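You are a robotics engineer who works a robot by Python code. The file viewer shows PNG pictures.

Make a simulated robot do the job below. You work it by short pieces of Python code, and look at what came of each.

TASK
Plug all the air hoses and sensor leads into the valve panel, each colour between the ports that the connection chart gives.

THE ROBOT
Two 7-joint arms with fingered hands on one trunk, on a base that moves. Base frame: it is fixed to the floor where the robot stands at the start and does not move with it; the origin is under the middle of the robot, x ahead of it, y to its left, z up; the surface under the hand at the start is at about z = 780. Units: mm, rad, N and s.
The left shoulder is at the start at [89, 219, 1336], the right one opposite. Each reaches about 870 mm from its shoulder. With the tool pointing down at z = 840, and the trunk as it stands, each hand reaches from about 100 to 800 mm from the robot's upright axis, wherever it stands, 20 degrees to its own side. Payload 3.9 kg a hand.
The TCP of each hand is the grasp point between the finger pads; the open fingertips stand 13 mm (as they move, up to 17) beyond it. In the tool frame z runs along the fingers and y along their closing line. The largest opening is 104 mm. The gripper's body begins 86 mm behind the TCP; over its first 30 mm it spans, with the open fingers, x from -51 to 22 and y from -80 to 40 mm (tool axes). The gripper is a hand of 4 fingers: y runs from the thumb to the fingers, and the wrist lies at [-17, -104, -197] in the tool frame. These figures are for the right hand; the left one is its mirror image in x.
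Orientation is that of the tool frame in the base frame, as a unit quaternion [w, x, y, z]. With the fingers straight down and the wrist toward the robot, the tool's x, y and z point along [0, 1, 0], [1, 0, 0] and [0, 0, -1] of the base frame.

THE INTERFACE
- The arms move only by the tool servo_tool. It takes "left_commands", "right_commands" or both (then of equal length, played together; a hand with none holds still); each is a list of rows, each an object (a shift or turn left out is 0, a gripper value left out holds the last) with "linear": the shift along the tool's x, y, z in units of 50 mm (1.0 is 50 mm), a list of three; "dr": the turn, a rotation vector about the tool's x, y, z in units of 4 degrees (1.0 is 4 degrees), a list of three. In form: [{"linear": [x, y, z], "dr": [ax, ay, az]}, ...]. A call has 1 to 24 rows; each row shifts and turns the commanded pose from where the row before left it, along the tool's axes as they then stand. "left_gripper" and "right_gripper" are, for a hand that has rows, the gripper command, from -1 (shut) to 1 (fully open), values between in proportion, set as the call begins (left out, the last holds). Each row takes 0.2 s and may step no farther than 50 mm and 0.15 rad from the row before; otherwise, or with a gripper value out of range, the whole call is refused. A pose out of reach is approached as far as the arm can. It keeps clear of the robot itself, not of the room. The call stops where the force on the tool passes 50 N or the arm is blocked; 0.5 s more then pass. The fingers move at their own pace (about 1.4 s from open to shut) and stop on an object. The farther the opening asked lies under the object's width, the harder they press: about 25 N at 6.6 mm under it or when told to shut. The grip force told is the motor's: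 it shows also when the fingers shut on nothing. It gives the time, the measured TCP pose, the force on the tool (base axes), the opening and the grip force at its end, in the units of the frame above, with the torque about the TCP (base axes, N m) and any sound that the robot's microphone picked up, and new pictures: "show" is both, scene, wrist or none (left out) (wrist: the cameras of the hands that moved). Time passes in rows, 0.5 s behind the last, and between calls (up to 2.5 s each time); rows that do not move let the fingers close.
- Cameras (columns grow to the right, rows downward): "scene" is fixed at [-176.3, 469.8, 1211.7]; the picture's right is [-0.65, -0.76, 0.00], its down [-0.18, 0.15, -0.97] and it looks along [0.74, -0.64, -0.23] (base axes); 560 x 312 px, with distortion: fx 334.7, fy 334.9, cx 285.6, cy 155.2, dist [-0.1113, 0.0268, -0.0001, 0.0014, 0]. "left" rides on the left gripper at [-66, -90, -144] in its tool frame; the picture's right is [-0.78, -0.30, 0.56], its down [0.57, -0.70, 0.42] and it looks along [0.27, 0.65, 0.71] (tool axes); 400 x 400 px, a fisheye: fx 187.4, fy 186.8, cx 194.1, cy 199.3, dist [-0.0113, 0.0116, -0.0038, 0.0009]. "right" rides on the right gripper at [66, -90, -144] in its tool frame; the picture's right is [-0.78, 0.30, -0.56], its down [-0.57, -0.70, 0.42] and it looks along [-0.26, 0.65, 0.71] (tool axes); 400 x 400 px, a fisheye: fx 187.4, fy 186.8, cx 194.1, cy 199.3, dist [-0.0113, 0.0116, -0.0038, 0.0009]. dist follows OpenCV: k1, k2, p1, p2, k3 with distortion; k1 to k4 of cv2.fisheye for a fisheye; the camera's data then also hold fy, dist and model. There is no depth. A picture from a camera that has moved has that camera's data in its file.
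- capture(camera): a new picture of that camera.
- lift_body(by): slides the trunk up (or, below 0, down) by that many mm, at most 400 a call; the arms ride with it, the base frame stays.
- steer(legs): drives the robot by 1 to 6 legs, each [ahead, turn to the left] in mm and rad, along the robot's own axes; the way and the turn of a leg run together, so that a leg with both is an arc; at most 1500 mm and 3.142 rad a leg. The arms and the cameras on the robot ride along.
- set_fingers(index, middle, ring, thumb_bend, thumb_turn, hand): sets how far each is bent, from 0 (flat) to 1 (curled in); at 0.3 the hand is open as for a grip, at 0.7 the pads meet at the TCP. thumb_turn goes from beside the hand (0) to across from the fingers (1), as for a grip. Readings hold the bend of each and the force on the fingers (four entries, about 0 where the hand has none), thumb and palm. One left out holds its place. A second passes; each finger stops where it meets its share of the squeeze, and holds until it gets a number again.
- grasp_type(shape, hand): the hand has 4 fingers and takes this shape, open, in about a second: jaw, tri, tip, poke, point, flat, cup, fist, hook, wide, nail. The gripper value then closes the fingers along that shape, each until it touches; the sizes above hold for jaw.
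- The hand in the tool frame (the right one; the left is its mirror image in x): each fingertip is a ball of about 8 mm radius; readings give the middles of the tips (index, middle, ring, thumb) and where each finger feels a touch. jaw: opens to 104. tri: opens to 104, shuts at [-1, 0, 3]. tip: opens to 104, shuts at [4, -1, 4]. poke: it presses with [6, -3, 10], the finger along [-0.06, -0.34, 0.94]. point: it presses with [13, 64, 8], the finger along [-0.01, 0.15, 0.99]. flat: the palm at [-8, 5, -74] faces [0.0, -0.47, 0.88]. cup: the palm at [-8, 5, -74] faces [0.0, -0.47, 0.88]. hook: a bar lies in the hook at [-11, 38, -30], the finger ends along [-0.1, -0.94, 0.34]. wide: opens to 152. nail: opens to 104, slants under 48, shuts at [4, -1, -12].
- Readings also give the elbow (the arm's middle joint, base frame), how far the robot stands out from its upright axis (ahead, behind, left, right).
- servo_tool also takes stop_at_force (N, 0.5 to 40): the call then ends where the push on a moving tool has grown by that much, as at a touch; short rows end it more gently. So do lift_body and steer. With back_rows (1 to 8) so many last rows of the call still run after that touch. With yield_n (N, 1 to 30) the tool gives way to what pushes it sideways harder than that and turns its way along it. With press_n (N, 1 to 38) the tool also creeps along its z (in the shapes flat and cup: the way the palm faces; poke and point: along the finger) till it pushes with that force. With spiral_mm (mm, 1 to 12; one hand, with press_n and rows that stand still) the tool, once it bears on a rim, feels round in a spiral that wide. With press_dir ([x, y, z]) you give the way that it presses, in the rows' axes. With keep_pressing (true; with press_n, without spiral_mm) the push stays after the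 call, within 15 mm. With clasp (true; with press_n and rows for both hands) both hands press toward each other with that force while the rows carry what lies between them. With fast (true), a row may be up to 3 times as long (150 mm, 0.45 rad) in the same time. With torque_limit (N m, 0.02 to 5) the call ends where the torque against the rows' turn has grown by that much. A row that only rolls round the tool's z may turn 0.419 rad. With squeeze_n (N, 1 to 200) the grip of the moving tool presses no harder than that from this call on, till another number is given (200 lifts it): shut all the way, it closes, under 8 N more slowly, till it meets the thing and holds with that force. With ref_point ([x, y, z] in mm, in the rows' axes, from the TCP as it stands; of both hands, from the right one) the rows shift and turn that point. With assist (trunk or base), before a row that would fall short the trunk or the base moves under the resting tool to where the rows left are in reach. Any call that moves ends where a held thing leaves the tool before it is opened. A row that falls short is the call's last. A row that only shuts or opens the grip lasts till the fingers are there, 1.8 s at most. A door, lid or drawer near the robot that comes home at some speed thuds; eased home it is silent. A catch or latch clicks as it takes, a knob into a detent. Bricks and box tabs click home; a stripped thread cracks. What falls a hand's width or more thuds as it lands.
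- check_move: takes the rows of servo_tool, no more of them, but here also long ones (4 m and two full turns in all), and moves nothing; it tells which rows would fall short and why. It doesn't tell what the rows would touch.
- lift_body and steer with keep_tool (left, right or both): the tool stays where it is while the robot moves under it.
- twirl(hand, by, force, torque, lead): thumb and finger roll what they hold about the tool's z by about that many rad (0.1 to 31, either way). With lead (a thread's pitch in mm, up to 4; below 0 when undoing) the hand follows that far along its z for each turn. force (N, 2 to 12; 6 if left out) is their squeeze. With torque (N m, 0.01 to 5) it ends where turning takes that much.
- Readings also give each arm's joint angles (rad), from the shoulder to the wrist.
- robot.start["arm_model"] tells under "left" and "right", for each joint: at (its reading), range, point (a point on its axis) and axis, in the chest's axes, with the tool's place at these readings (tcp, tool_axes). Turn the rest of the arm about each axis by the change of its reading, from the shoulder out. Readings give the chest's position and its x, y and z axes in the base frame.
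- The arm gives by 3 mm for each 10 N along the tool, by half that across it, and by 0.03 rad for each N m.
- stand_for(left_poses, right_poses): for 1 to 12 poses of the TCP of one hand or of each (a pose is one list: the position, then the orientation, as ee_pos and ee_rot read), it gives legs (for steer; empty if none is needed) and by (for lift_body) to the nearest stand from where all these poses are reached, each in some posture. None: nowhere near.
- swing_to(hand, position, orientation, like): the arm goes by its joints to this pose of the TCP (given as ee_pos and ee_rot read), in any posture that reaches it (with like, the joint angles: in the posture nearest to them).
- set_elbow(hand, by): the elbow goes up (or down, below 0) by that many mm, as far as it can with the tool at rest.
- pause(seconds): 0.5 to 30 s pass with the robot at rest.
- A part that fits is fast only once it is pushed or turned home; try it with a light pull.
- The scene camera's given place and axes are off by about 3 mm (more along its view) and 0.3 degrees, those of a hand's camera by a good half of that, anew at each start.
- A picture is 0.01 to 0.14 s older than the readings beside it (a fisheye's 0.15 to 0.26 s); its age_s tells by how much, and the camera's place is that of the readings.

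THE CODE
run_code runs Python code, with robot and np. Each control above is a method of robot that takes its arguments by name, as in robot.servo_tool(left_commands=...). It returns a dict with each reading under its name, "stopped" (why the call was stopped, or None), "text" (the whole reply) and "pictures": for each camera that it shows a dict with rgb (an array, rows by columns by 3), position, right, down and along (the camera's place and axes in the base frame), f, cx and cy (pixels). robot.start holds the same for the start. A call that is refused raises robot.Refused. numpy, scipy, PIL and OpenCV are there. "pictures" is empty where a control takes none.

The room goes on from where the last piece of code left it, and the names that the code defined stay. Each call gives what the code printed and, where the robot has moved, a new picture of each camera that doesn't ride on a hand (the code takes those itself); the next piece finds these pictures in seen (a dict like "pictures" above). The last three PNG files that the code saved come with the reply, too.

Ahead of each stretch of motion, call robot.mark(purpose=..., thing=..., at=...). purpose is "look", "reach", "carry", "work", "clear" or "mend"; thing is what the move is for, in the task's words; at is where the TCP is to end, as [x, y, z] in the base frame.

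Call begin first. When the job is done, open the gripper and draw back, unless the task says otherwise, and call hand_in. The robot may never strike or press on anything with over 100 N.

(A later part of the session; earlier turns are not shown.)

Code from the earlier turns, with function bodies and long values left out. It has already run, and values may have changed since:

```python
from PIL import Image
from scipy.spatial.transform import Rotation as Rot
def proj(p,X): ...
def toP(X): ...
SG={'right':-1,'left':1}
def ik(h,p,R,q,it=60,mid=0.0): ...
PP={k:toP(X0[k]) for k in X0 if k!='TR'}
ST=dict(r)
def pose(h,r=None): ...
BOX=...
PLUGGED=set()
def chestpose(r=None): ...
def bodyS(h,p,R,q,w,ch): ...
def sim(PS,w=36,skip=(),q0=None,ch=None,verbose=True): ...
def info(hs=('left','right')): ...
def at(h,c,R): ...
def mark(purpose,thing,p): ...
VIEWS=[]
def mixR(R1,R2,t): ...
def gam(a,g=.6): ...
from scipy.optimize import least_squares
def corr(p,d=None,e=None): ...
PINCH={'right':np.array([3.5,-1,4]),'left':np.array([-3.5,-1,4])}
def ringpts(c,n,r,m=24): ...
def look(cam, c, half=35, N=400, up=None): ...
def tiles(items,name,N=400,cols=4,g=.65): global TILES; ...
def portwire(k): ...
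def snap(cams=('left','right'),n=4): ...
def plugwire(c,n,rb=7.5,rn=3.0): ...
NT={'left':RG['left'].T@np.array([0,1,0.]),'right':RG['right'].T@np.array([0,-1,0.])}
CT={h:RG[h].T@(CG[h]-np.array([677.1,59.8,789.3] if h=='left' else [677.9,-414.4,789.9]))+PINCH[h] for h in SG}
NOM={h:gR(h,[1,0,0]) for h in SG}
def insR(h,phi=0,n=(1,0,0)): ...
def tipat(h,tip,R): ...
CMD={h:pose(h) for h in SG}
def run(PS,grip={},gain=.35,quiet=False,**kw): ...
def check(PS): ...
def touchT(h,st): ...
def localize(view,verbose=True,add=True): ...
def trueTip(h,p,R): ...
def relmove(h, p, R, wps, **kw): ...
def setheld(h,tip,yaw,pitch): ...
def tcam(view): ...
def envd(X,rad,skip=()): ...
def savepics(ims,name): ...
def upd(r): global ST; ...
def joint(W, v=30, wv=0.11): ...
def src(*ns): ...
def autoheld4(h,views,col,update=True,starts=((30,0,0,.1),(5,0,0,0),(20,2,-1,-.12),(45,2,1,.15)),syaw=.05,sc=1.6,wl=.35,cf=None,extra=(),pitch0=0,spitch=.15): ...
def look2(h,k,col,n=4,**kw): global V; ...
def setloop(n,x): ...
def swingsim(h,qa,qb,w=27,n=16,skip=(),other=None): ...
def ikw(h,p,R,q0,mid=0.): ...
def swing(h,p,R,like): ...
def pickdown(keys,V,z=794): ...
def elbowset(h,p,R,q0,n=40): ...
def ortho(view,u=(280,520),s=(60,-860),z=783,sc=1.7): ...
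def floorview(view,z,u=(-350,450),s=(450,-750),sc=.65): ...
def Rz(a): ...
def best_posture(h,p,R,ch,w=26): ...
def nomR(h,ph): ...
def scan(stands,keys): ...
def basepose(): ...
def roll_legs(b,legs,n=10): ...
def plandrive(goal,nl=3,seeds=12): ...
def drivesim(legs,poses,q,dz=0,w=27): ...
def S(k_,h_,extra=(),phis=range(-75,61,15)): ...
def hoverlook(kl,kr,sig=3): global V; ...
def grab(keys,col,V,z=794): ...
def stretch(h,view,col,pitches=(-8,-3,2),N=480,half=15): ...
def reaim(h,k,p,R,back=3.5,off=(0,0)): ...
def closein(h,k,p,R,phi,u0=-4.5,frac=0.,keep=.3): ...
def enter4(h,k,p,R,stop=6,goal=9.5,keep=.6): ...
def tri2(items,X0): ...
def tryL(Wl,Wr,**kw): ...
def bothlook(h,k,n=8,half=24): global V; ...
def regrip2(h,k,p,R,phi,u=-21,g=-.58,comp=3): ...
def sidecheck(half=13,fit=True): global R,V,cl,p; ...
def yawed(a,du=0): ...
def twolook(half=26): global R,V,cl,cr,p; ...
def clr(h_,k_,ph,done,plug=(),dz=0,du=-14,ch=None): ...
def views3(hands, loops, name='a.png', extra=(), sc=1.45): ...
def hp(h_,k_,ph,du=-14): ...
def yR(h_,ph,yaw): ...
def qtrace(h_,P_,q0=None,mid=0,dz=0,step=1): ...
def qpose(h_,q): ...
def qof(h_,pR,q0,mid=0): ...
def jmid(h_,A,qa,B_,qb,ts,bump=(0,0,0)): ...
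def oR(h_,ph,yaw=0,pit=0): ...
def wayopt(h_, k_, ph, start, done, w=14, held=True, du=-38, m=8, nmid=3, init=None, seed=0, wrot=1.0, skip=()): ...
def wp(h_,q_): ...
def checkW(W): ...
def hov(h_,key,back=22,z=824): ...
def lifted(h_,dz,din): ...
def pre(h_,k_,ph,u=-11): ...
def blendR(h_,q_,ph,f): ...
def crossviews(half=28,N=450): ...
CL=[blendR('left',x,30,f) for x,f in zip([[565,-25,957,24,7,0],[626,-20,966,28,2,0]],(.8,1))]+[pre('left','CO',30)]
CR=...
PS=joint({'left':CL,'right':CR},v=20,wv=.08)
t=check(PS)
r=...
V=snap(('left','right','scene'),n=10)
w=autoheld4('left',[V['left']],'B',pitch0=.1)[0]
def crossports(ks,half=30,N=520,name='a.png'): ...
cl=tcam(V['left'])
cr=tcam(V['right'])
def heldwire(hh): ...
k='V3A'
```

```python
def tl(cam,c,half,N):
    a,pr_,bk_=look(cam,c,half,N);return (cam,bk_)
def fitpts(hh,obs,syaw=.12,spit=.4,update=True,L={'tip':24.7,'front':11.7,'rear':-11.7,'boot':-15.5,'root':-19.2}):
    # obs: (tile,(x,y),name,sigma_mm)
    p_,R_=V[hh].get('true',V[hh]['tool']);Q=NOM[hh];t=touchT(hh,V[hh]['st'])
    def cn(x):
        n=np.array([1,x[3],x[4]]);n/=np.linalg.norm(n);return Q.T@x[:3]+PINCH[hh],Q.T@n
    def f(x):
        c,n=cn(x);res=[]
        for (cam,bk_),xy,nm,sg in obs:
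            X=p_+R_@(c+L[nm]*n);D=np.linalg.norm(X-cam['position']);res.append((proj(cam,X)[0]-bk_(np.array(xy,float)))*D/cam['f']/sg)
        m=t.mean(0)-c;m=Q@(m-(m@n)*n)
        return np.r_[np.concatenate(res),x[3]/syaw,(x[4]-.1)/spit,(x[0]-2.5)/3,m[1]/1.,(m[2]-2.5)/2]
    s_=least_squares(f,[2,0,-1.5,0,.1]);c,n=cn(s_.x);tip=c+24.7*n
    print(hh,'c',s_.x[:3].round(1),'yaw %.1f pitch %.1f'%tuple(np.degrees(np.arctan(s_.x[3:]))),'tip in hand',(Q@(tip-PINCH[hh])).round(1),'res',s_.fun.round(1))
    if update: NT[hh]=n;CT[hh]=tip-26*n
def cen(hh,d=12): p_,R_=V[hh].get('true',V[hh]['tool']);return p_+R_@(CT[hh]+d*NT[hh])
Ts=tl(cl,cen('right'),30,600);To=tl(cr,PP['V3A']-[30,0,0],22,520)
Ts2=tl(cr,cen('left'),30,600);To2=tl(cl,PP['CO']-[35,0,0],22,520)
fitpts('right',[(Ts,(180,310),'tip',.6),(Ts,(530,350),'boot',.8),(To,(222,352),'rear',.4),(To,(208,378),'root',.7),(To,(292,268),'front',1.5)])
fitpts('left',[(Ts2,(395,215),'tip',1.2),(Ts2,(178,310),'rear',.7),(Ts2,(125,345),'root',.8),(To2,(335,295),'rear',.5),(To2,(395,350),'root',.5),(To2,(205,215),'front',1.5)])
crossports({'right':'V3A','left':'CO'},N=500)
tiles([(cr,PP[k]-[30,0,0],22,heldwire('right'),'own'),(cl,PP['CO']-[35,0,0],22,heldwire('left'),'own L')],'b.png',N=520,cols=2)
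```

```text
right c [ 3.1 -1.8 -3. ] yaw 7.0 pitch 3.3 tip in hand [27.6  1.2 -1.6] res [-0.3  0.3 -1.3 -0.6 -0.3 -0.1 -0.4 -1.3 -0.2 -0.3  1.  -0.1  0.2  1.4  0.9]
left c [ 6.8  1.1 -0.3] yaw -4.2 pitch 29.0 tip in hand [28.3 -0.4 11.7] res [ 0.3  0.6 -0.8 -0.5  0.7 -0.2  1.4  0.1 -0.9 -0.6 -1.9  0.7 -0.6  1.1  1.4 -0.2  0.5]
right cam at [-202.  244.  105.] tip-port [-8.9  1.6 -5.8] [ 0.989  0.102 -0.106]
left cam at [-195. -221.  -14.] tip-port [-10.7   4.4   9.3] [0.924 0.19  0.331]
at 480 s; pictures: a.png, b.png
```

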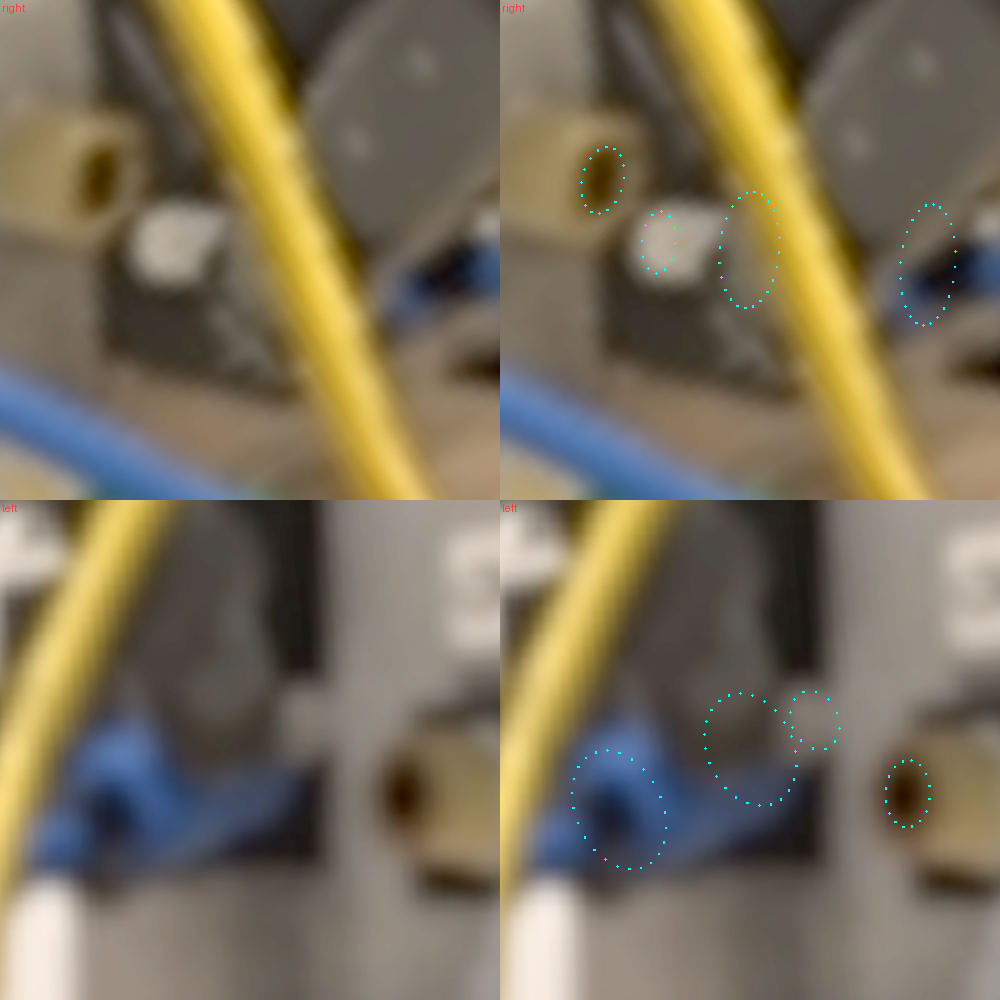

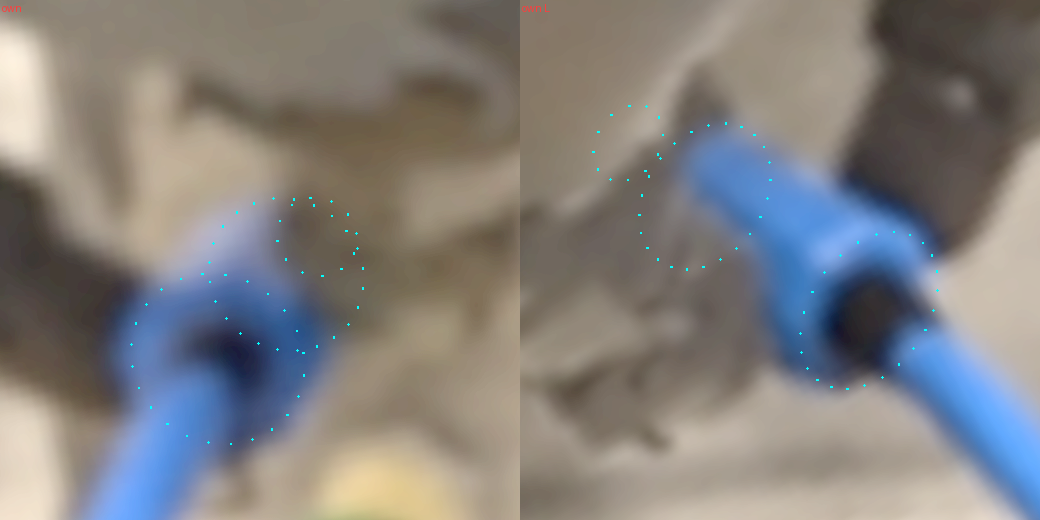

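```python
h,k,phi,COLH='left','CO',30,'B'
p,R=V[h]['true']
for ph in (30,36):
  for fr in (.4,.6,.8,1):
    R2=mixR(R,insR(h,ph),fr);a,b=tipat(h,PP[k]+[13,0,0],R2)
    X,rad,nh=bodyS(h,a,b,np.array(ST[h+'_joint angles']),12,chestpose());D=envd(X[:nh],rad[:nh],(k,))
    ch=chestpose();q,e,mg,_=ik(h,ch[1].T@(a-ch[0]),ch[1].T@b,ST[h+'_joint angles'])
    print(ph,fr,(R2@NT[h]).round(2),'m %.2f'%mg,q.round(1),sorted([(round(v.min()),k_,int(v.argmin())) for k_,v in D.items()])[:4])
info()
```

```text
30 0.4 [0.97 0.12 0.2 ] m 0.66 [ 0.8  0.7 -0.3  0.7  2.2 -1.3 -1.9] [(6, '~gC', 9), (7, 'Ccyl', 36), (9, 'CI', 29), (17, 'CS', 6)]
30 0.6 [0.99 0.08 0.13] m 0.40 [ 0.9  0.7 -0.3  0.4  2.1 -1.4 -1.9] [(3, 'Ccyl', 36), (6, 'CI', 29), (6, '~gC', 9), (18, 'CS', 6)]
30 0.8 [1.   0.04 0.07] m 0.39 [ 1.   0.6  0.2  0.4  1.6 -1.5 -1.8] [(-1, 'Ccyl', 36), (5, 'CI', 29), (6, '~gC', 9), (20, 'CS', 6)]
30 1 [ 1. -0.  0.] m 0.24 [ 1.1  0.6  0.1  0.3  1.6 -1.6 -1.8] [(-5, 'Ccyl', 36), (5, 'CI', 29), (6, '~gC', 9), (15, 'air', 40)]
36 0.4 [0.97 0.12 0.2 ] m 0.55 [ 0.8  0.7 -0.3  0.6  2.2 -1.3 -1.9] [(7, 'Ccyl', 36), (9, '~gC', 9), (12, 'CI', 29), (19, 'CS', 6)]
36 0.6 [0.99 0.08 0.13] m 0.44 [ 0.9  0.6  0.3  0.5  1.6 -1.5 -1.8] [(4, 'Ccyl', 36), (10, '~gC', 9), (11, 'CI', 29), (22, 'CS', 6)]
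36 0.8 [1.   0.04 0.07] m 0.24 [ 1.   0.6  0.2  0.3  1.6 -1.6 -1.9] [(1, 'Ccyl', 36), (12, 'CI', 29), (12, '~gC', 9), (20, 'air', 40)]
36 1 [ 1.  0. -0.] m 0.24 [ 1.   0.6  0.2  0.3  1.6 -1.6 -1.8] [(-1, 'Ccyl', 36), (11, 'air', 40), (12, 'CI', 8), (14, '~gC', 9)]
left pinch [672.7 -27.3 979.3] F [-0.4 -0.4  0.6] w 12.7 gf 11.2 tips [-8.4, 10.1, 3.9] [0.3, -14.9, 1.7] ff [9.8, 0.1, 0.1, 0.1, 10.2, 0.0] q [ 0.51  0.83 -0.21  1.07  2.24 -1.06 -1.91]
right pinch [ 676.6 -186.4  890.9] F [-0.1 -0.2  0.5] w 6.9 gf 11.8 tips [8.0, 9.3, 3.5] [-3.7, -12.7, 1.5] ff [11.5, 0.1, 0.0, 0.0, 11.6, 0.0] q [ 0.85  0.01 -1.1   0.99  0.09 -0.69 -0.09]
at 480 s; pictures: none, as the robot has not moved
```

```python
phi=33
mark('work','blue hose plug into CLAMP OUT',at(h,PP[k]-[30,0,0],insR(h,phi))[0])
R2=mixR(R,insR(h,phi),.62);PS=relmove(h,p,R,[tipat(h,PP[k]+[-5.5,0,0],R2)],v=8,wv=.06);print(len(PS[h]));run(PS,gain=0)
def xlook(half=24,N=520,n=6):
    global V,p,R,cl,cr,Ts,To
    o='left' if h=='right' else 'right'
    V=snap(('left','right'),n=n);localize(V[o],add=False);p,R=localize(V[h]);co,cw=tcam(V[o]),tcam(V[h])
    c1,c2=PP[k]-[20,0,0],PP[k]-[28,0,0];Ts=tl(co,c1,half,N);To=tl(cw,c2,22,N);W_=heldwire(h)+portwire(k)
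    print('tip-port',(trueTip(h,p,R)[0]-PP[k]).round(1),trueTip(h,p,R)[1].round(3),'err',(pose(h)[0]-CMD[h][0]).round(1),'F',toP(ST[h+'_force']).round(1),'gf',ST[h+'_grip_force'],'touch',ST.get(h+'_touch'))
    global XL;XL=(co,cw,c1,c2,half,N);xshow()
def xshow():
    co,cw,c1,c2,half,N=XL;W_=heldwire(h)+portwire(k)
    tiles([(co,c1,half,portwire(k),'side'),(co,c1,half,W_,'side'),(cw,c2,22,[],'own'),(cw,c2,22,W_,'own')],'a.png',N=N,cols=2)
xlook(half=27)
```

```text
6
left end err [-0.2 -0.1 -1.5] [-0.21 -0.04 -0.09]
loc v294 [ 0.63 -0.56  0.26  0.07  0.03 -0.1 ] {'CO': [2.3, -0.5]} rms 0.4
loc v293 [ 0.19  0.14  0.84 -0.08 -0.03  0.01] {'FO': [-0.4, -1.5], 'V1A': [-0.4, -1.1]} rms 0.3
tip-port [-5.1  0.9 -1.4] [0.989 0.075 0.129] err [-0.2 -0.1 -1.5] F [-0.9 -1.  -0.4] gf 8.7 touch [[-6.5, 3.5, 4.9], None, None, [-3.0, -7.0, 5.5]]
at 483 s; pictures: scene, a.png
```

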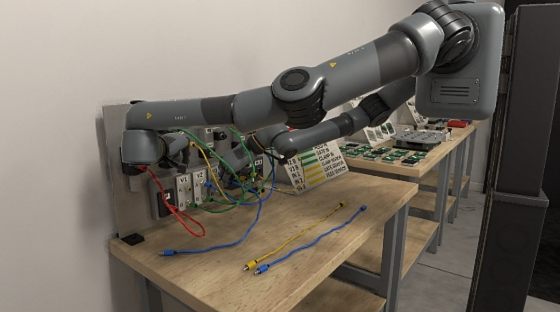

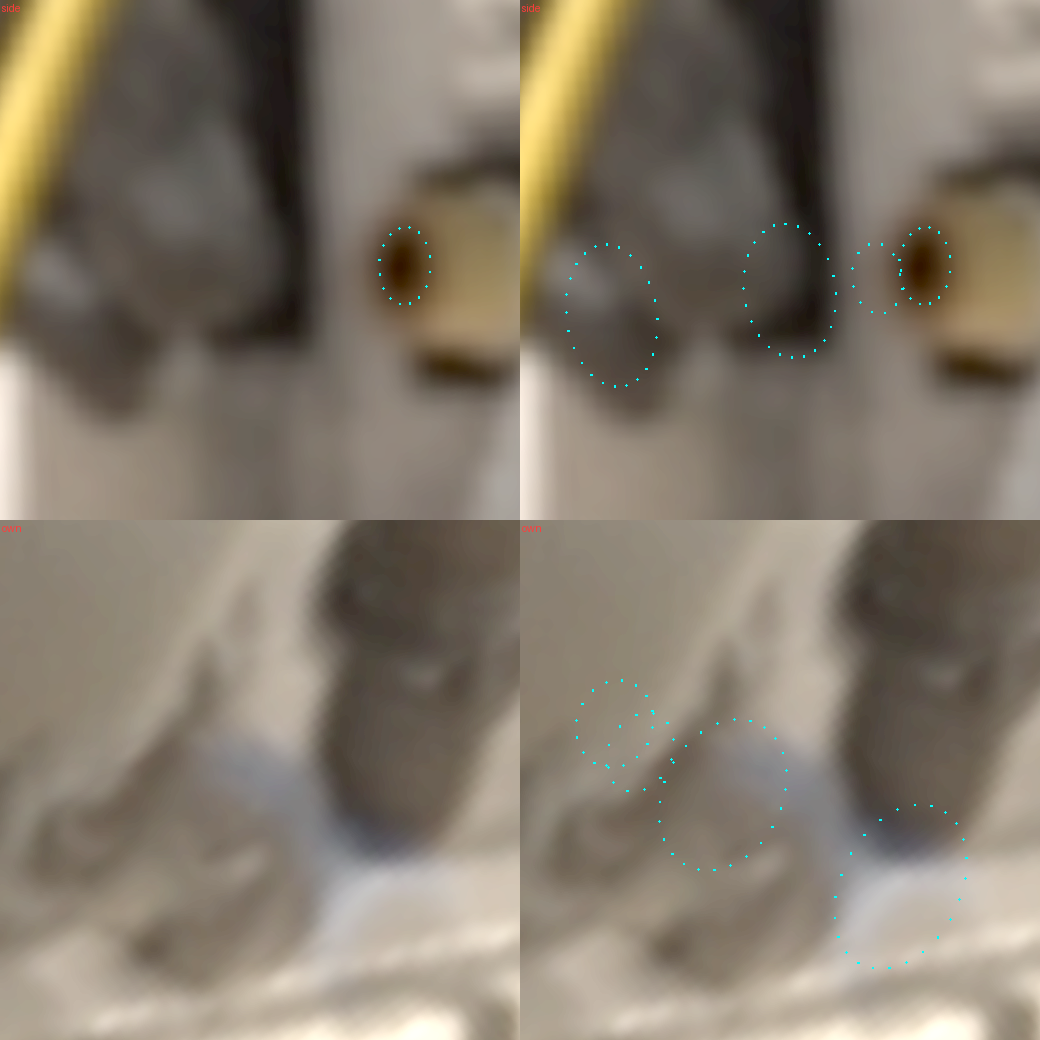

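```python
print(r['text'][:200]);upd(robot.pause(seconds=.5));info()
h,k,phi,COLH='right','V3A',-13,'B'
xlook(half=27)
Image.fromarray(np.hstack([np.array(Image.fromarray(gam(V[c]['rgb'].astype(float),.8)).resize((800,800),Image.LANCZOS)) for c in ('left','right')])).save('c.png')
```

```text
time: 468.2
left_ee_pos: [662.6, 121.7, 984.0]
left_ee_rot: [0.237, 0.854, 0.324, 0.331]
left_force: [-0.3, -0.5, 0.6]
left_ft_torque: [-0.01, 0.01, 0.0]
left_grip_width: 12.7
left_grip_force: 11.2
le
left pinch [677.3 -27.  975. ] F [0.2 0.6 0.7] w 0.1 gf 25.5 tips [-6.1, -9.6, -1.2] [4.9, 3.8, -1.4] ff [0.0, 0.0, 0.0, 0.0, 0.0, 0.0] q [ 0.8   0.76 -0.28  0.65  2.15 -1.35 -1.83]
right pinch [ 676.7 -186.5  890.7] F [-0.3 -0.   0.5] w 9.0 gf 10.8 tips [8.0, 9.3, 3.5] [-3.7, -12.7, 1.5] ff [10.9, 0.0, 0.0, 0.0, 10.9, 0.0] q [ 0.85  0.01 -1.1   0.99  0.08 -0.69 -0.09]
loc v295 [ 0.1   0.21  0.79 -0.09 -0.03  0.01] {'FO': [-0.3, -1.5], 'V1A': [-0.4, -0.9]} rms 0.4
loc v296 [ 0.74 -0.67  0.41  0.1   0.03 -0.12] {'CO': [2.7, -0.7]} rms 0.5
tip-port [-8.6  1.4 -5.9] [ 0.989  0.102 -0.106] err [ 1.9  1.  -0.9] F [-0.3 -0.   0.5] gf 10.8 touch [[4.5, 5.3, 3.7], None, None, [-1.1, -8.0, 2.3]]
at 483 s; pictures: scene, a.png, c.png
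```

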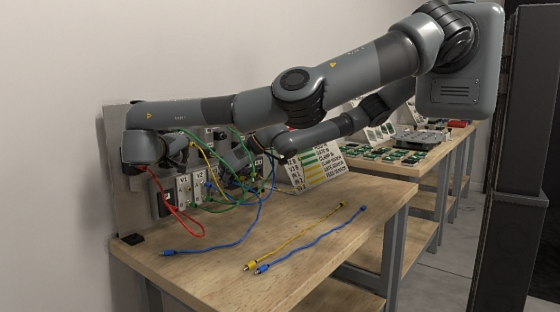

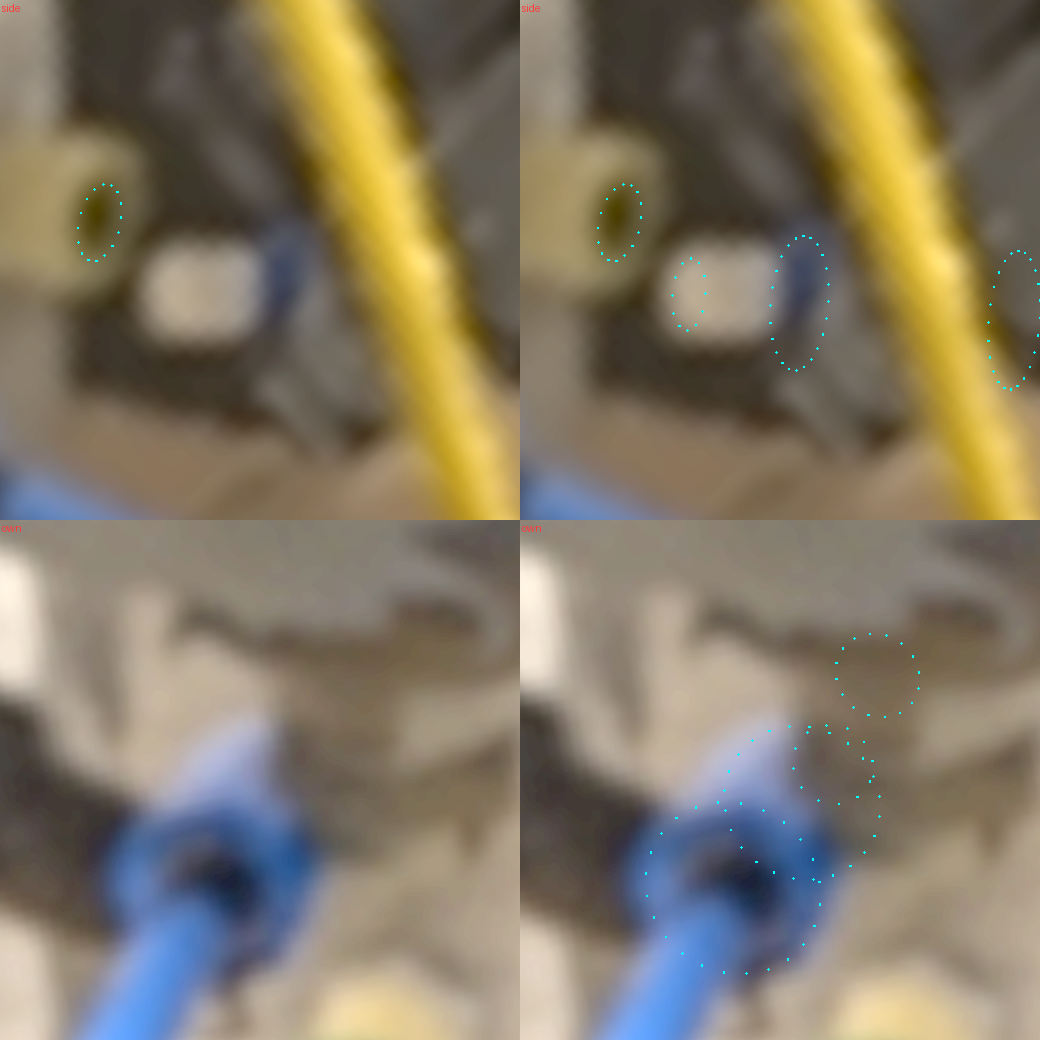

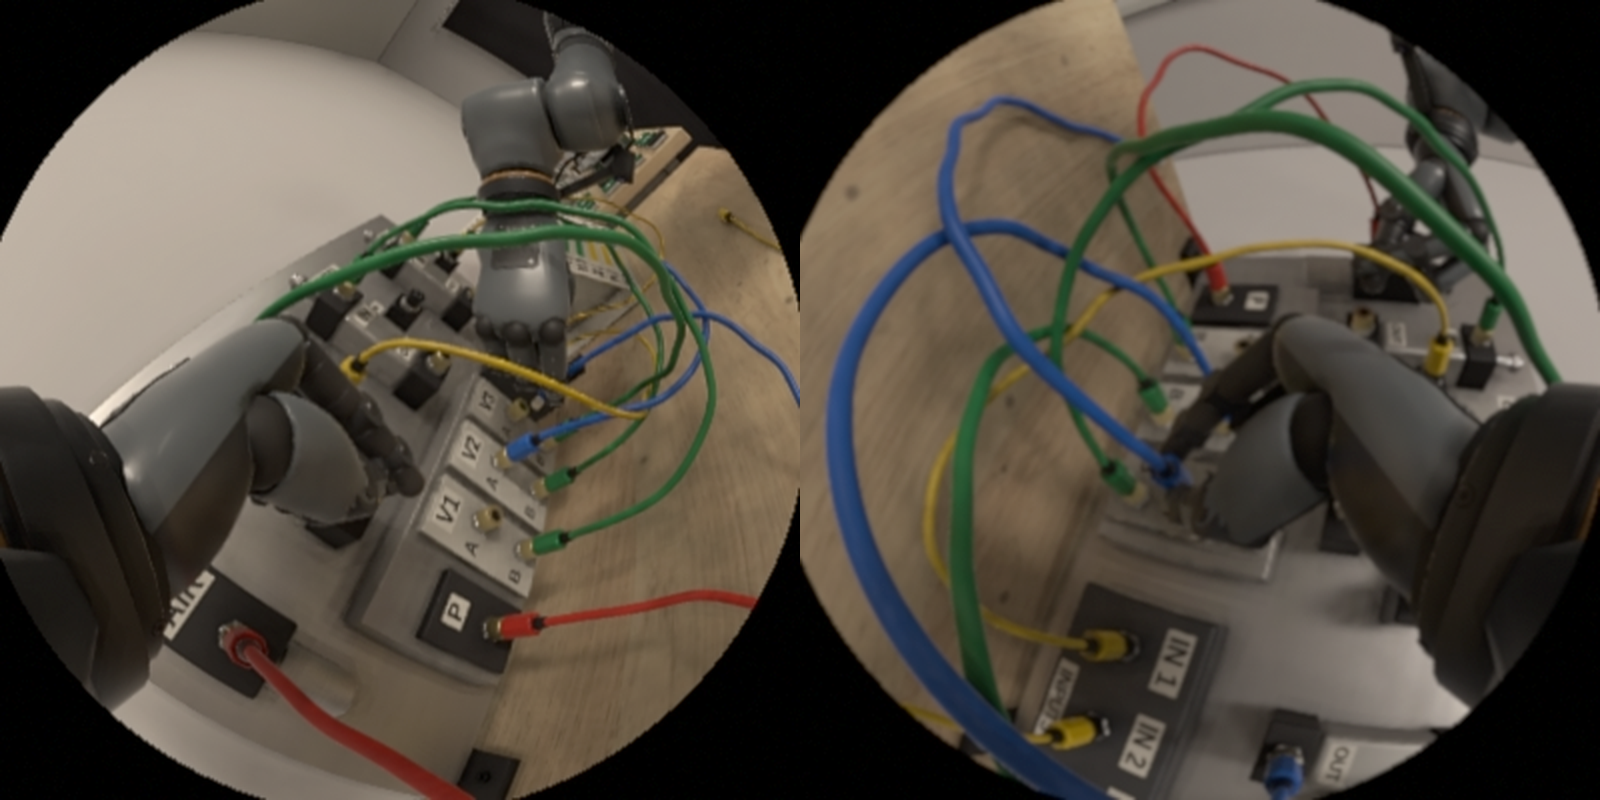

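```python
fitpts('right',[(Ts,(166,292),'tip',.5),(Ts,(280,290),'front',1.),(To,(213,352),'rear',.4),(To,(200,385),'root',.7),(To,(292,268),'front',1.5)])
print((trueTip(h,p,R)[0]-PP[k]).round(1),trueTip(h,p,R)[1].round(3))
R2=mixR(R,insR(h,phi),.85);PS=relmove(h,p,R,[tipat(h,PP[k]+[-4.5,0,0],R2)],v=8,wv=.06);sim(PS,w=12,skip=(k,))
mark('work','blue hose plug into V3A',at(h,PP[k]-[30,0,0],insR(h,phi))[0])
run(PS,gain=0);xlook(half=27,n=3)
```

```text
right c [ 1.9 -1.9 -2. ] yaw 8.4 pitch 3.0 tip in hand [26.3  1.7 -0.7] res [-0.3 -0.2  0.4  0.6 -0.1  0.3  0.5 -0.8 -0.1 -1.   1.2 -0.1 -0.2  1.2  0.7]
[-9.7  2.1 -4.9] [ 0.985  0.124 -0.117]
right n 4 ikerr 0 margin (np.float64(0.35), 3, 2) q [ 0.83 -0.06 -1.11  0.9  -0.17 -0.73  0.11] [('~gF', (-9.3, 3, 49)), ('V2A', (18.6, 3, 4)), ('~bG', (20.5, 3, 5)), ('FO', (27.2, 3, 36))]
arm-arm (97, 3)
>> stopped in row 1 (left hand): the held thing left the tool; the commanded pose is now the measured one
right end err [-2.4  0.5 -3.4] [0.99 5.84 6.11]
loc v297 [ 0.13  0.24  0.79 -0.08 -0.03  0.01] {'FO': [-0.4, -1.5], 'V1A': [-0.4, -0.9]} rms 0.4
loc v298 [ 0.84 -0.74  0.3   0.09  0.04 -0.13] {'CO': [3.0, -0.5]} rms 0.5
tip-port [-9.4  2.3 -5.3] [ 0.985  0.124 -0.117] err [0. 0. 0.] F [-0.6  0.   0.3] gf 11.2 touch [[4.9, 5.5, 3.8], None, None, [-1.1, -6.8, 1.9]]
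at 484 s; pictures: scene, a.png
```

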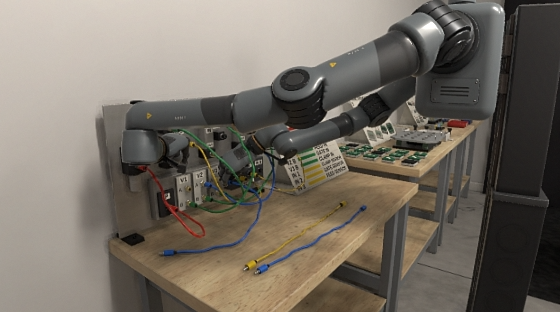

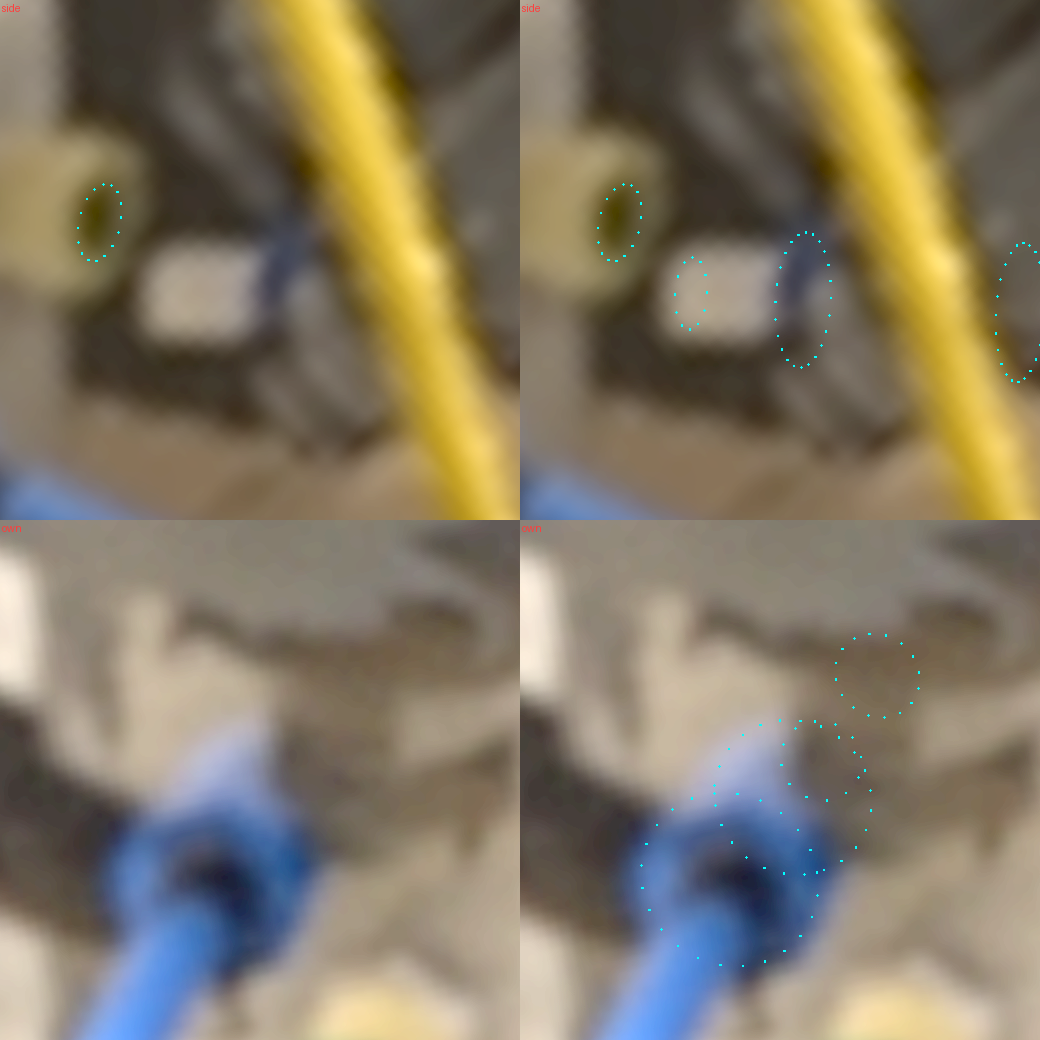

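```python
CMD['left']=pose('left');phi=-10
R2=mixR(R,insR(h,phi),.85);PS=relmove(h,p,R,[tipat(h,PP[k]+[-4.5,0,0],R2)],v=8,wv=.06);sim(PS,w=12,skip=(k,))
r=run(PS,gain=0);xlook(half=27,n=3)
```

```text
right n 4 ikerr 0 margin (np.float64(0.35), 3, 2) q [ 0.81 -0.05 -1.09  0.91 -0.2  -0.69  0.14] [('~gF', (-4.6, 3, 49)), ('V2A', (17.9, 3, 4)), ('~bG', (20.9, 3, 5)), ('FO', (25.1, 3, 36))]
arm-arm (99, 3)
right end err [-0.6 -0.3 -1. ] [ 0.03 -0.05  0.03]
loc v299 [ 0.09  0.17  0.84 -0.09 -0.03  0.  ] {'FO': [-0.2, -1.5], 'V1A': [-0.3, -1.0]} rms 0.4
loc v300 [ 1.39 -1.04 -1.43 -0.1   0.08 -0.17] {'CO': [3.6, 2.6], 'V1A': [2.7, 1.1]} rms 0.6
tip-port [-4.5 -0.6 -2.7] [ 1.     0.019 -0.017] err [-0.6 -0.3 -1. ] F [ 0.8 -0.6 -0.2] gf 11.3 touch [[5.1, 5.1, 3.5], None, None, [-2.0, -7.8, 2.0]]
at 485 s; pictures: scene, a.png
```

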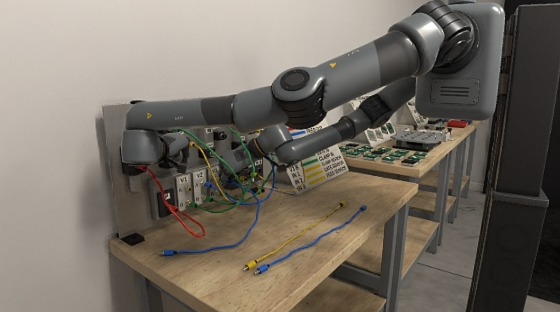

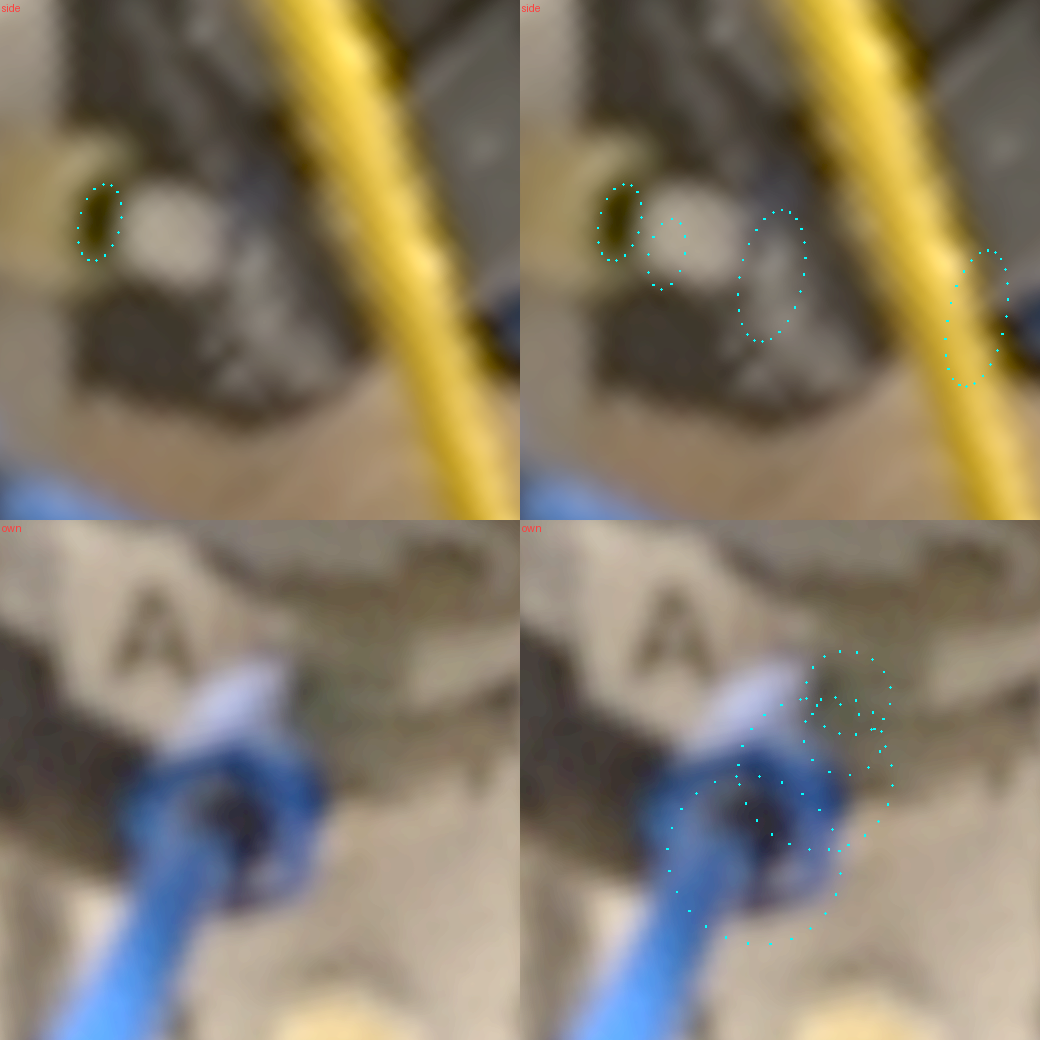

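```python
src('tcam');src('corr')
cs_=[]
for i in (291,296,298,300):
    v=VIEWS[i];uv=proj(corr(v),v['tool'][0]+v['tool'][1]@PINCH['right'])[0];print(i,uv.round(2),v['st']['right_fingertips'][0],v['st']['right_fingertips'][3])
    cs_.append(np.array(Image.fromarray(gam(v['rgb'][214:254,164:204].astype(float),.7)).resize((400,400),Image.BICUBIC)))
Image.fromarray(np.hstack(cs_)).save('b.png')
```

```text
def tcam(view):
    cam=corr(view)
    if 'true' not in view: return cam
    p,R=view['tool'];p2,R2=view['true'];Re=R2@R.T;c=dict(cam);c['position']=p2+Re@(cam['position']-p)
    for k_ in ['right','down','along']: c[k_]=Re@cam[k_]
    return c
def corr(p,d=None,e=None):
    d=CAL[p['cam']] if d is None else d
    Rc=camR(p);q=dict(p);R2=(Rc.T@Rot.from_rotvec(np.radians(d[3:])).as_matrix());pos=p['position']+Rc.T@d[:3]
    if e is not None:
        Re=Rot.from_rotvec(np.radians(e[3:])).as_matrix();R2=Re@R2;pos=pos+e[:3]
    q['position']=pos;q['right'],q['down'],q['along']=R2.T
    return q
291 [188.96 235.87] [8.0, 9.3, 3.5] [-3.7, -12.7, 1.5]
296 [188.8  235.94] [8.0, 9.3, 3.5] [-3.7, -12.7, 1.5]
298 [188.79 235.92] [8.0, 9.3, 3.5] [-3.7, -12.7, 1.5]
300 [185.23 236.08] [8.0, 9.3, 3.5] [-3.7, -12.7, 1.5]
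at 485 s; pictures: b.png
```

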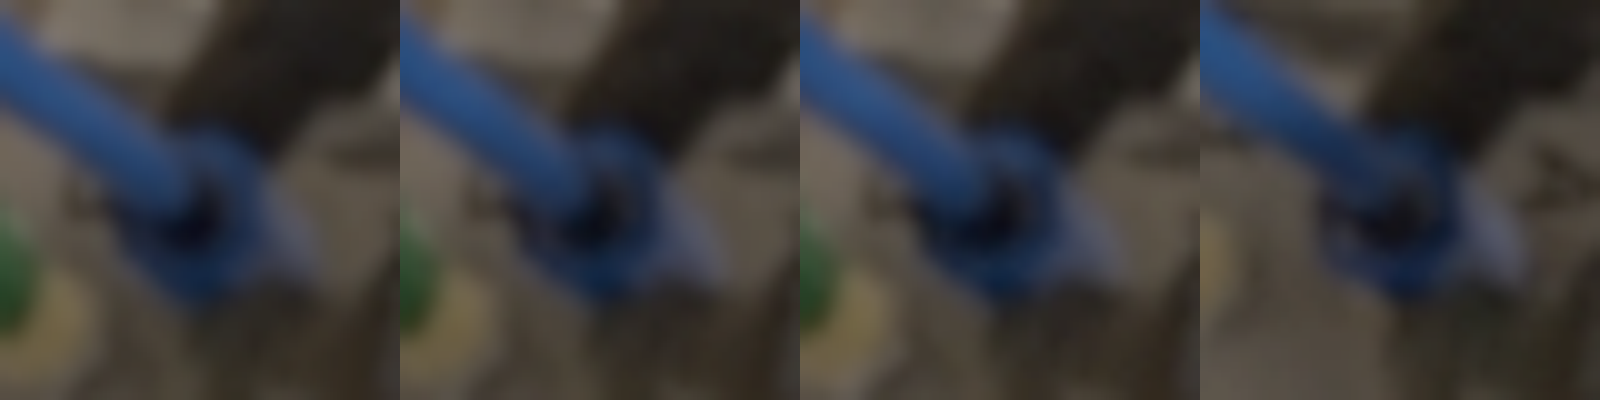

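```python
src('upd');p0=pose(h)
rr=robot.capture(camera='right');print([x for x in rr.keys()][:12]);print(rr['text'][:300])
upd(robot.pause(seconds=.5));print((pose(h)[0]-p0[0]).round(1))
xlook(half=27,n=3);v=V[h];print(proj(corr(v),v['tool'][0]+v['tool'][1]@PINCH['right'])[0].round(2))
```

```text
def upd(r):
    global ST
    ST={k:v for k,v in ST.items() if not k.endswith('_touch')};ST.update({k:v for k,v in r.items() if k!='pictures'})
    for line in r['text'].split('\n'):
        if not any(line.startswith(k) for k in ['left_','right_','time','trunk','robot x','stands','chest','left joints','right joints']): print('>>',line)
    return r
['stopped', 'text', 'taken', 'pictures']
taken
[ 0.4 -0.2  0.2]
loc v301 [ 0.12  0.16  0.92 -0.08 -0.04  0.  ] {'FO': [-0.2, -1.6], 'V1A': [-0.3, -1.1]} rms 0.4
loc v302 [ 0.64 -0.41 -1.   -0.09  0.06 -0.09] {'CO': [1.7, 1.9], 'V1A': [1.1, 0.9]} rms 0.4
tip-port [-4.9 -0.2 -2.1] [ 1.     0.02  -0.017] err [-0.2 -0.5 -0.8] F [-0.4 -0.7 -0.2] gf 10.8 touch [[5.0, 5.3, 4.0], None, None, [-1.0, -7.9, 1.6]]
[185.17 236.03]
at 486 s; pictures: scene, a.png
```

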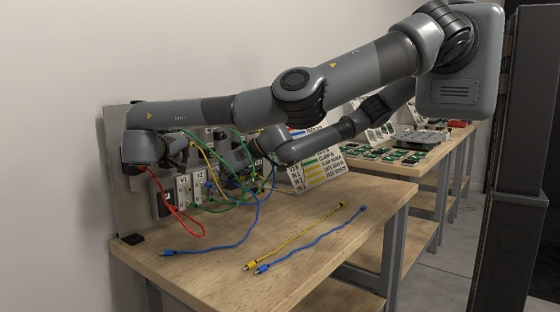

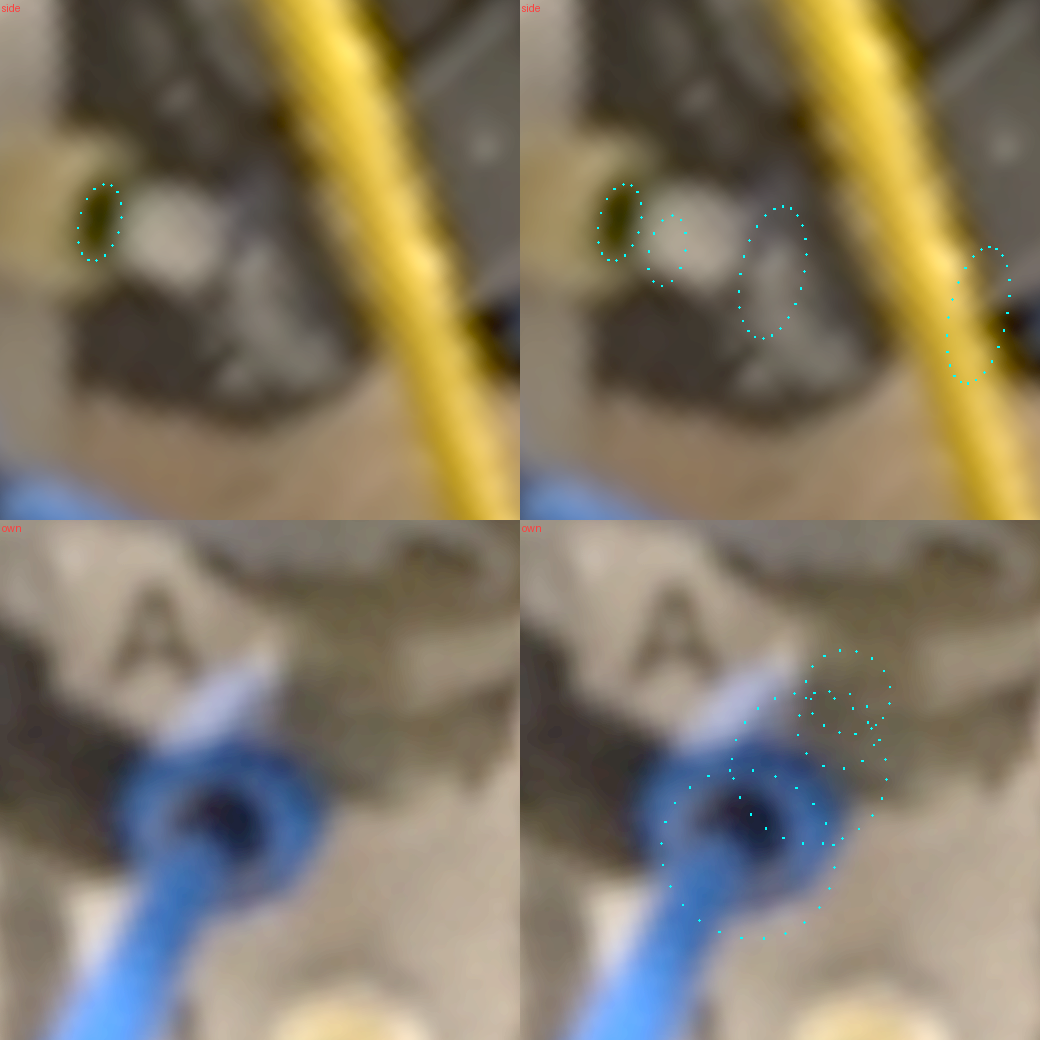

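```python
for hh in ('right','left'):
    print(hh,[(v['id'],proj(corr(v),v['tool'][0]+v['tool'][1]@PINCH[hh])[0].round(1).tolist()) for v in VIEWS[225:] if v['cam']==hh])
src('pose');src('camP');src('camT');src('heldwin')
v=VIEWS[302];print((v['tool'][1].T@(v['position']-v['tool'][0])).round(2),(v['tool'][1].T@v['along']).round(4));v=VIEWS[298];print((v['tool'][1].T@(v['position']-v['tool'][0])).round(2),(v['tool'][1].T@v['along']).round(4))
```

```text
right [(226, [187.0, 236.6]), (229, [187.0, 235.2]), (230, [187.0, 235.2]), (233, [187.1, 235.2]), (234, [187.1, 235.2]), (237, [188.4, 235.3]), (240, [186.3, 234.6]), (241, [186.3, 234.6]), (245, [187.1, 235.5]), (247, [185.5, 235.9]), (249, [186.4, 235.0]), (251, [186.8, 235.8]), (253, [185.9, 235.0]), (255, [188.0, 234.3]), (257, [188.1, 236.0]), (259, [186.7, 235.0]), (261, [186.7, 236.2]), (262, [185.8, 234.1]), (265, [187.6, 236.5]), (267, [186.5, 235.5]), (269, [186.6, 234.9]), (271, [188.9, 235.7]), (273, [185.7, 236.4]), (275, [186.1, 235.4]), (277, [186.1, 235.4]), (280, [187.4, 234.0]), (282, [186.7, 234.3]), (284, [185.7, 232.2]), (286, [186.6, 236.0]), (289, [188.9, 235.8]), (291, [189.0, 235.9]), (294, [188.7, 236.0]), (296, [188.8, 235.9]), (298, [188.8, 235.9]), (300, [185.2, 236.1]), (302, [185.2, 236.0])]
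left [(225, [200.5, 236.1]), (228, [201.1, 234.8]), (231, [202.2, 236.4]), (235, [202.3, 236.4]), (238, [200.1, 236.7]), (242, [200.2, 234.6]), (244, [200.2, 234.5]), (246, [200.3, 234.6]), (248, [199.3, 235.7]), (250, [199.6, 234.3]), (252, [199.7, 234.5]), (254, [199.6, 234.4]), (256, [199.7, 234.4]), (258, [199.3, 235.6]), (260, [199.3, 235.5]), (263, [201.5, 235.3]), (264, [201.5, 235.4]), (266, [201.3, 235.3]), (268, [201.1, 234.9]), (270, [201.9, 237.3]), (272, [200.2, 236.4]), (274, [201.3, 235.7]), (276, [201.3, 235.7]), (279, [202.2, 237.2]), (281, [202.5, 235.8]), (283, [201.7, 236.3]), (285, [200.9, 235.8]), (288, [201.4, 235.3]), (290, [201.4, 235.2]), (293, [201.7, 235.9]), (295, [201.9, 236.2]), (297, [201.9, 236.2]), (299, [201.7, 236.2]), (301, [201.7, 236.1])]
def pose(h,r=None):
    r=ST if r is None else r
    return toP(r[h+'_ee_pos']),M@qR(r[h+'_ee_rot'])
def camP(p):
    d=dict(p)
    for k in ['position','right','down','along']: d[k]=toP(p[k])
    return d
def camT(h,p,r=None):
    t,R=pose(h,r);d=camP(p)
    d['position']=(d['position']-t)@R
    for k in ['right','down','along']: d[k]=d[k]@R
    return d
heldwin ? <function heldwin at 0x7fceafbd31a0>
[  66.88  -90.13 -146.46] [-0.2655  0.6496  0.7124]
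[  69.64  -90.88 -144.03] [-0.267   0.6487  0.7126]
at 486 s; pictures: none, as the robot has not moved
```

```python
MOUNT={}
for hh in SG:
    vs_=[v for v in VIEWS[20:] if v['cam']==hh and 'tool' in v]
    T=np.array([v['tool'][1].T@(v['position']-v['tool'][0]) for v in vs_]);Rs=Rot.from_matrix(np.array([v['tool'][1].T@np.array([v['right'],v['down'],v['along']]).T for v in vs_]))
    good=np.linalg.norm(T-np.median(T,0),axis=1)<4;Rm=Rs[good].mean();MOUNT[hh]=(T[good].mean(0),Rm.as_matrix())
    print(hh,good.sum(),len(good),MOUNT[hh][0].round(2),T[good].std(0).round(2),np.degrees((Rm.inv()*Rs[good]).as_rotvec().std(0)).round(3))
def fuse(v,wc=.5):
    if v['cam']=='scene' or v.get('fused'): return v
    t,Rm=MOUNT[v['cam']];p_,R_=v['tool'];Rc=np.array([v['right'],v['down'],v['along']]).T@Rm.T;R2=mixR(R_,Rc,wc)
    pc=v['position']-R2@t;p2=p_*(1-wc)+pc*wc
    v['raw']=(v['tool'],v['position']);v['tool']=(p2,R2);v['position']=p2+R2@t;v['right'],v['down'],v['along']=(R2@Rm).T;v['fused']=True;v.pop('true',None);return v
_snap0=snap
def snap(cams=('left','right'),n=4):
    return {c:fuse(v) for c,v in _snap0(cams,n).items()}
for i in [234,237,241,245,247,249,251,253,255,257,259,261,265,267,269,271,273,275]:
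    v=dict(VIEWS[i]);raw=v['tool'][0];pc=v['position']-v['tool'][1]@MOUNT['right'][0];fuse(v)
    PLUGGED_=set(PLUGGED);a,Ra=localize(v,verbose=False,add=False);print(i,'loc-fused',v['dx'][:3].round(1),'loc-reading',(a-raw).round(1),'loc-cam',(a-pc).round(1))
```

```text
right 129 129 [  66.81  -90.36 -143.91] [1.11 0.99 0.87] [0.094 0.093 0.086]
left 125 125 [ -66.36  -89.2  -142.57] [0.93 0.97 0.95] [0.11  0.093 0.089]
234 loc-fused [0.3 0.1 1.4] loc-reading [0.2 0.3 1. ] loc-cam [ 0.5 -0.   2.1]
237 loc-fused [0.2 1.6 1.1] loc-reading [-0.7  1.3  0.5] loc-cam [1.  2.1 1.8]
241 loc-fused [0.1 0.2 1.4] loc-reading [0.9 0.3 1.4] loc-cam [-0.8  0.3  1.5]
245 loc-fused [-0.1  1.   0.7] loc-reading [0.1 1.4 0.6] loc-cam [-0.3  0.6  0.6]
247 loc-fused [0.2 0.2 0.9] loc-reading [0.3 0.9 1.4] loc-cam [ 0.1 -0.6  0.3]
249 loc-fused [0.2 0.6 1.2] loc-reading [0.3 0.7 1.5] loc-cam [0.  0.5 0.7]
251 loc-fused [0.1 0.8 1.2] loc-reading [0.1 1.2 1.3] loc-cam [-0.1  0.5  1. ]
253 loc-fused [0.  0.5 0.8] loc-reading [-0.2  0.5  1.5] loc-cam [0.1 0.7 0.1]
255 loc-fused [0.3 0.8 1.1] loc-reading [0.3 0.4 0.6] loc-cam [0.2 1.3 1.5]
257 loc-fused [0.2 0.8 1.8] loc-reading [-0.1  1.4  1.1] loc-cam [ 0.5 -0.1  2.3]
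259 loc-fused [-0.   0.9  0.6] loc-reading [-0.1  0.9  0.7] loc-cam [0.  0.9 0.4]
261 loc-fused [0.8 1.  1.5] loc-reading [0.2 1.3 1.7] loc-cam [1.3 0.8 1.3]
265 loc-fused [0.2 0.9 0.3] loc-reading [-0.8  1.3  0.1] loc-cam [1.1 0.5 0.2]
267 loc-fused [-0.1  0.2 -0.2] loc-reading [-0.2  0.5 -0.2] loc-cam [-0.   0.1  0.1]
269 loc-fused [-0.1  1.4  0.5] loc-reading [0.2 1.6 0.4] loc-cam [-0.3  1.1  0.7]
271 loc-fused [0.1 0.3 0.8] loc-reading [-0.2  0.7 -0.2] loc-cam [ 0.5 -0.5  1.6]
273 loc-fused [0.3 0.6 0.5] loc-reading [0.  1.3 0.9] loc-cam [0.5 0.1 0.1]
275 loc-fused [0.1 0.1 0.2] loc-reading [-0.1  0.6  0.7] loc-cam [ 0.4 -0.7 -0.4]
at 486 s; pictures: none, as the robot has not moved
```

```python
fuse.__defaults__=(.2,)
xlook(half=27,n=4)
fitpts('right',[(Ts,(150,231),'tip',.5),(To,(221,303),'rear',.4),(To,(205,338),'root',.7)],update=False)
```

```text
loc v303 [ 0.41  0.33  1.33 -0.09 -0.06  0.02] {'FO': [-0.9, -2.1], 'V1A': [-0.9, -1.9]} rms 0.4
loc v304 [-0.18  0.53  0.18  0.01  0.    0.03] {'CO': [-0.8, -0.1], 'V1A': [-1.0, -0.3]} rms 0.3
tip-port [-6.   1.  -0.5] [ 1.     0.022 -0.016] err [-0.2 -0.5 -0.8] F [-0.4 -0.7 -0.2] gf 10.8 touch [[5.0, 5.3, 4.0], None, None, [-1.0, -7.9, 1.6]]
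right c [ 0.5 -2.6 -0.6] yaw 11.0 pitch 4.2 tip in hand [24.7  2.1  1.2] res [-0.2  0.2 -0.2 -0.3  0.2 -0.4  1.6 -0.1 -0.7  1.7 -0. ]
at 486 s; pictures: a.png
```

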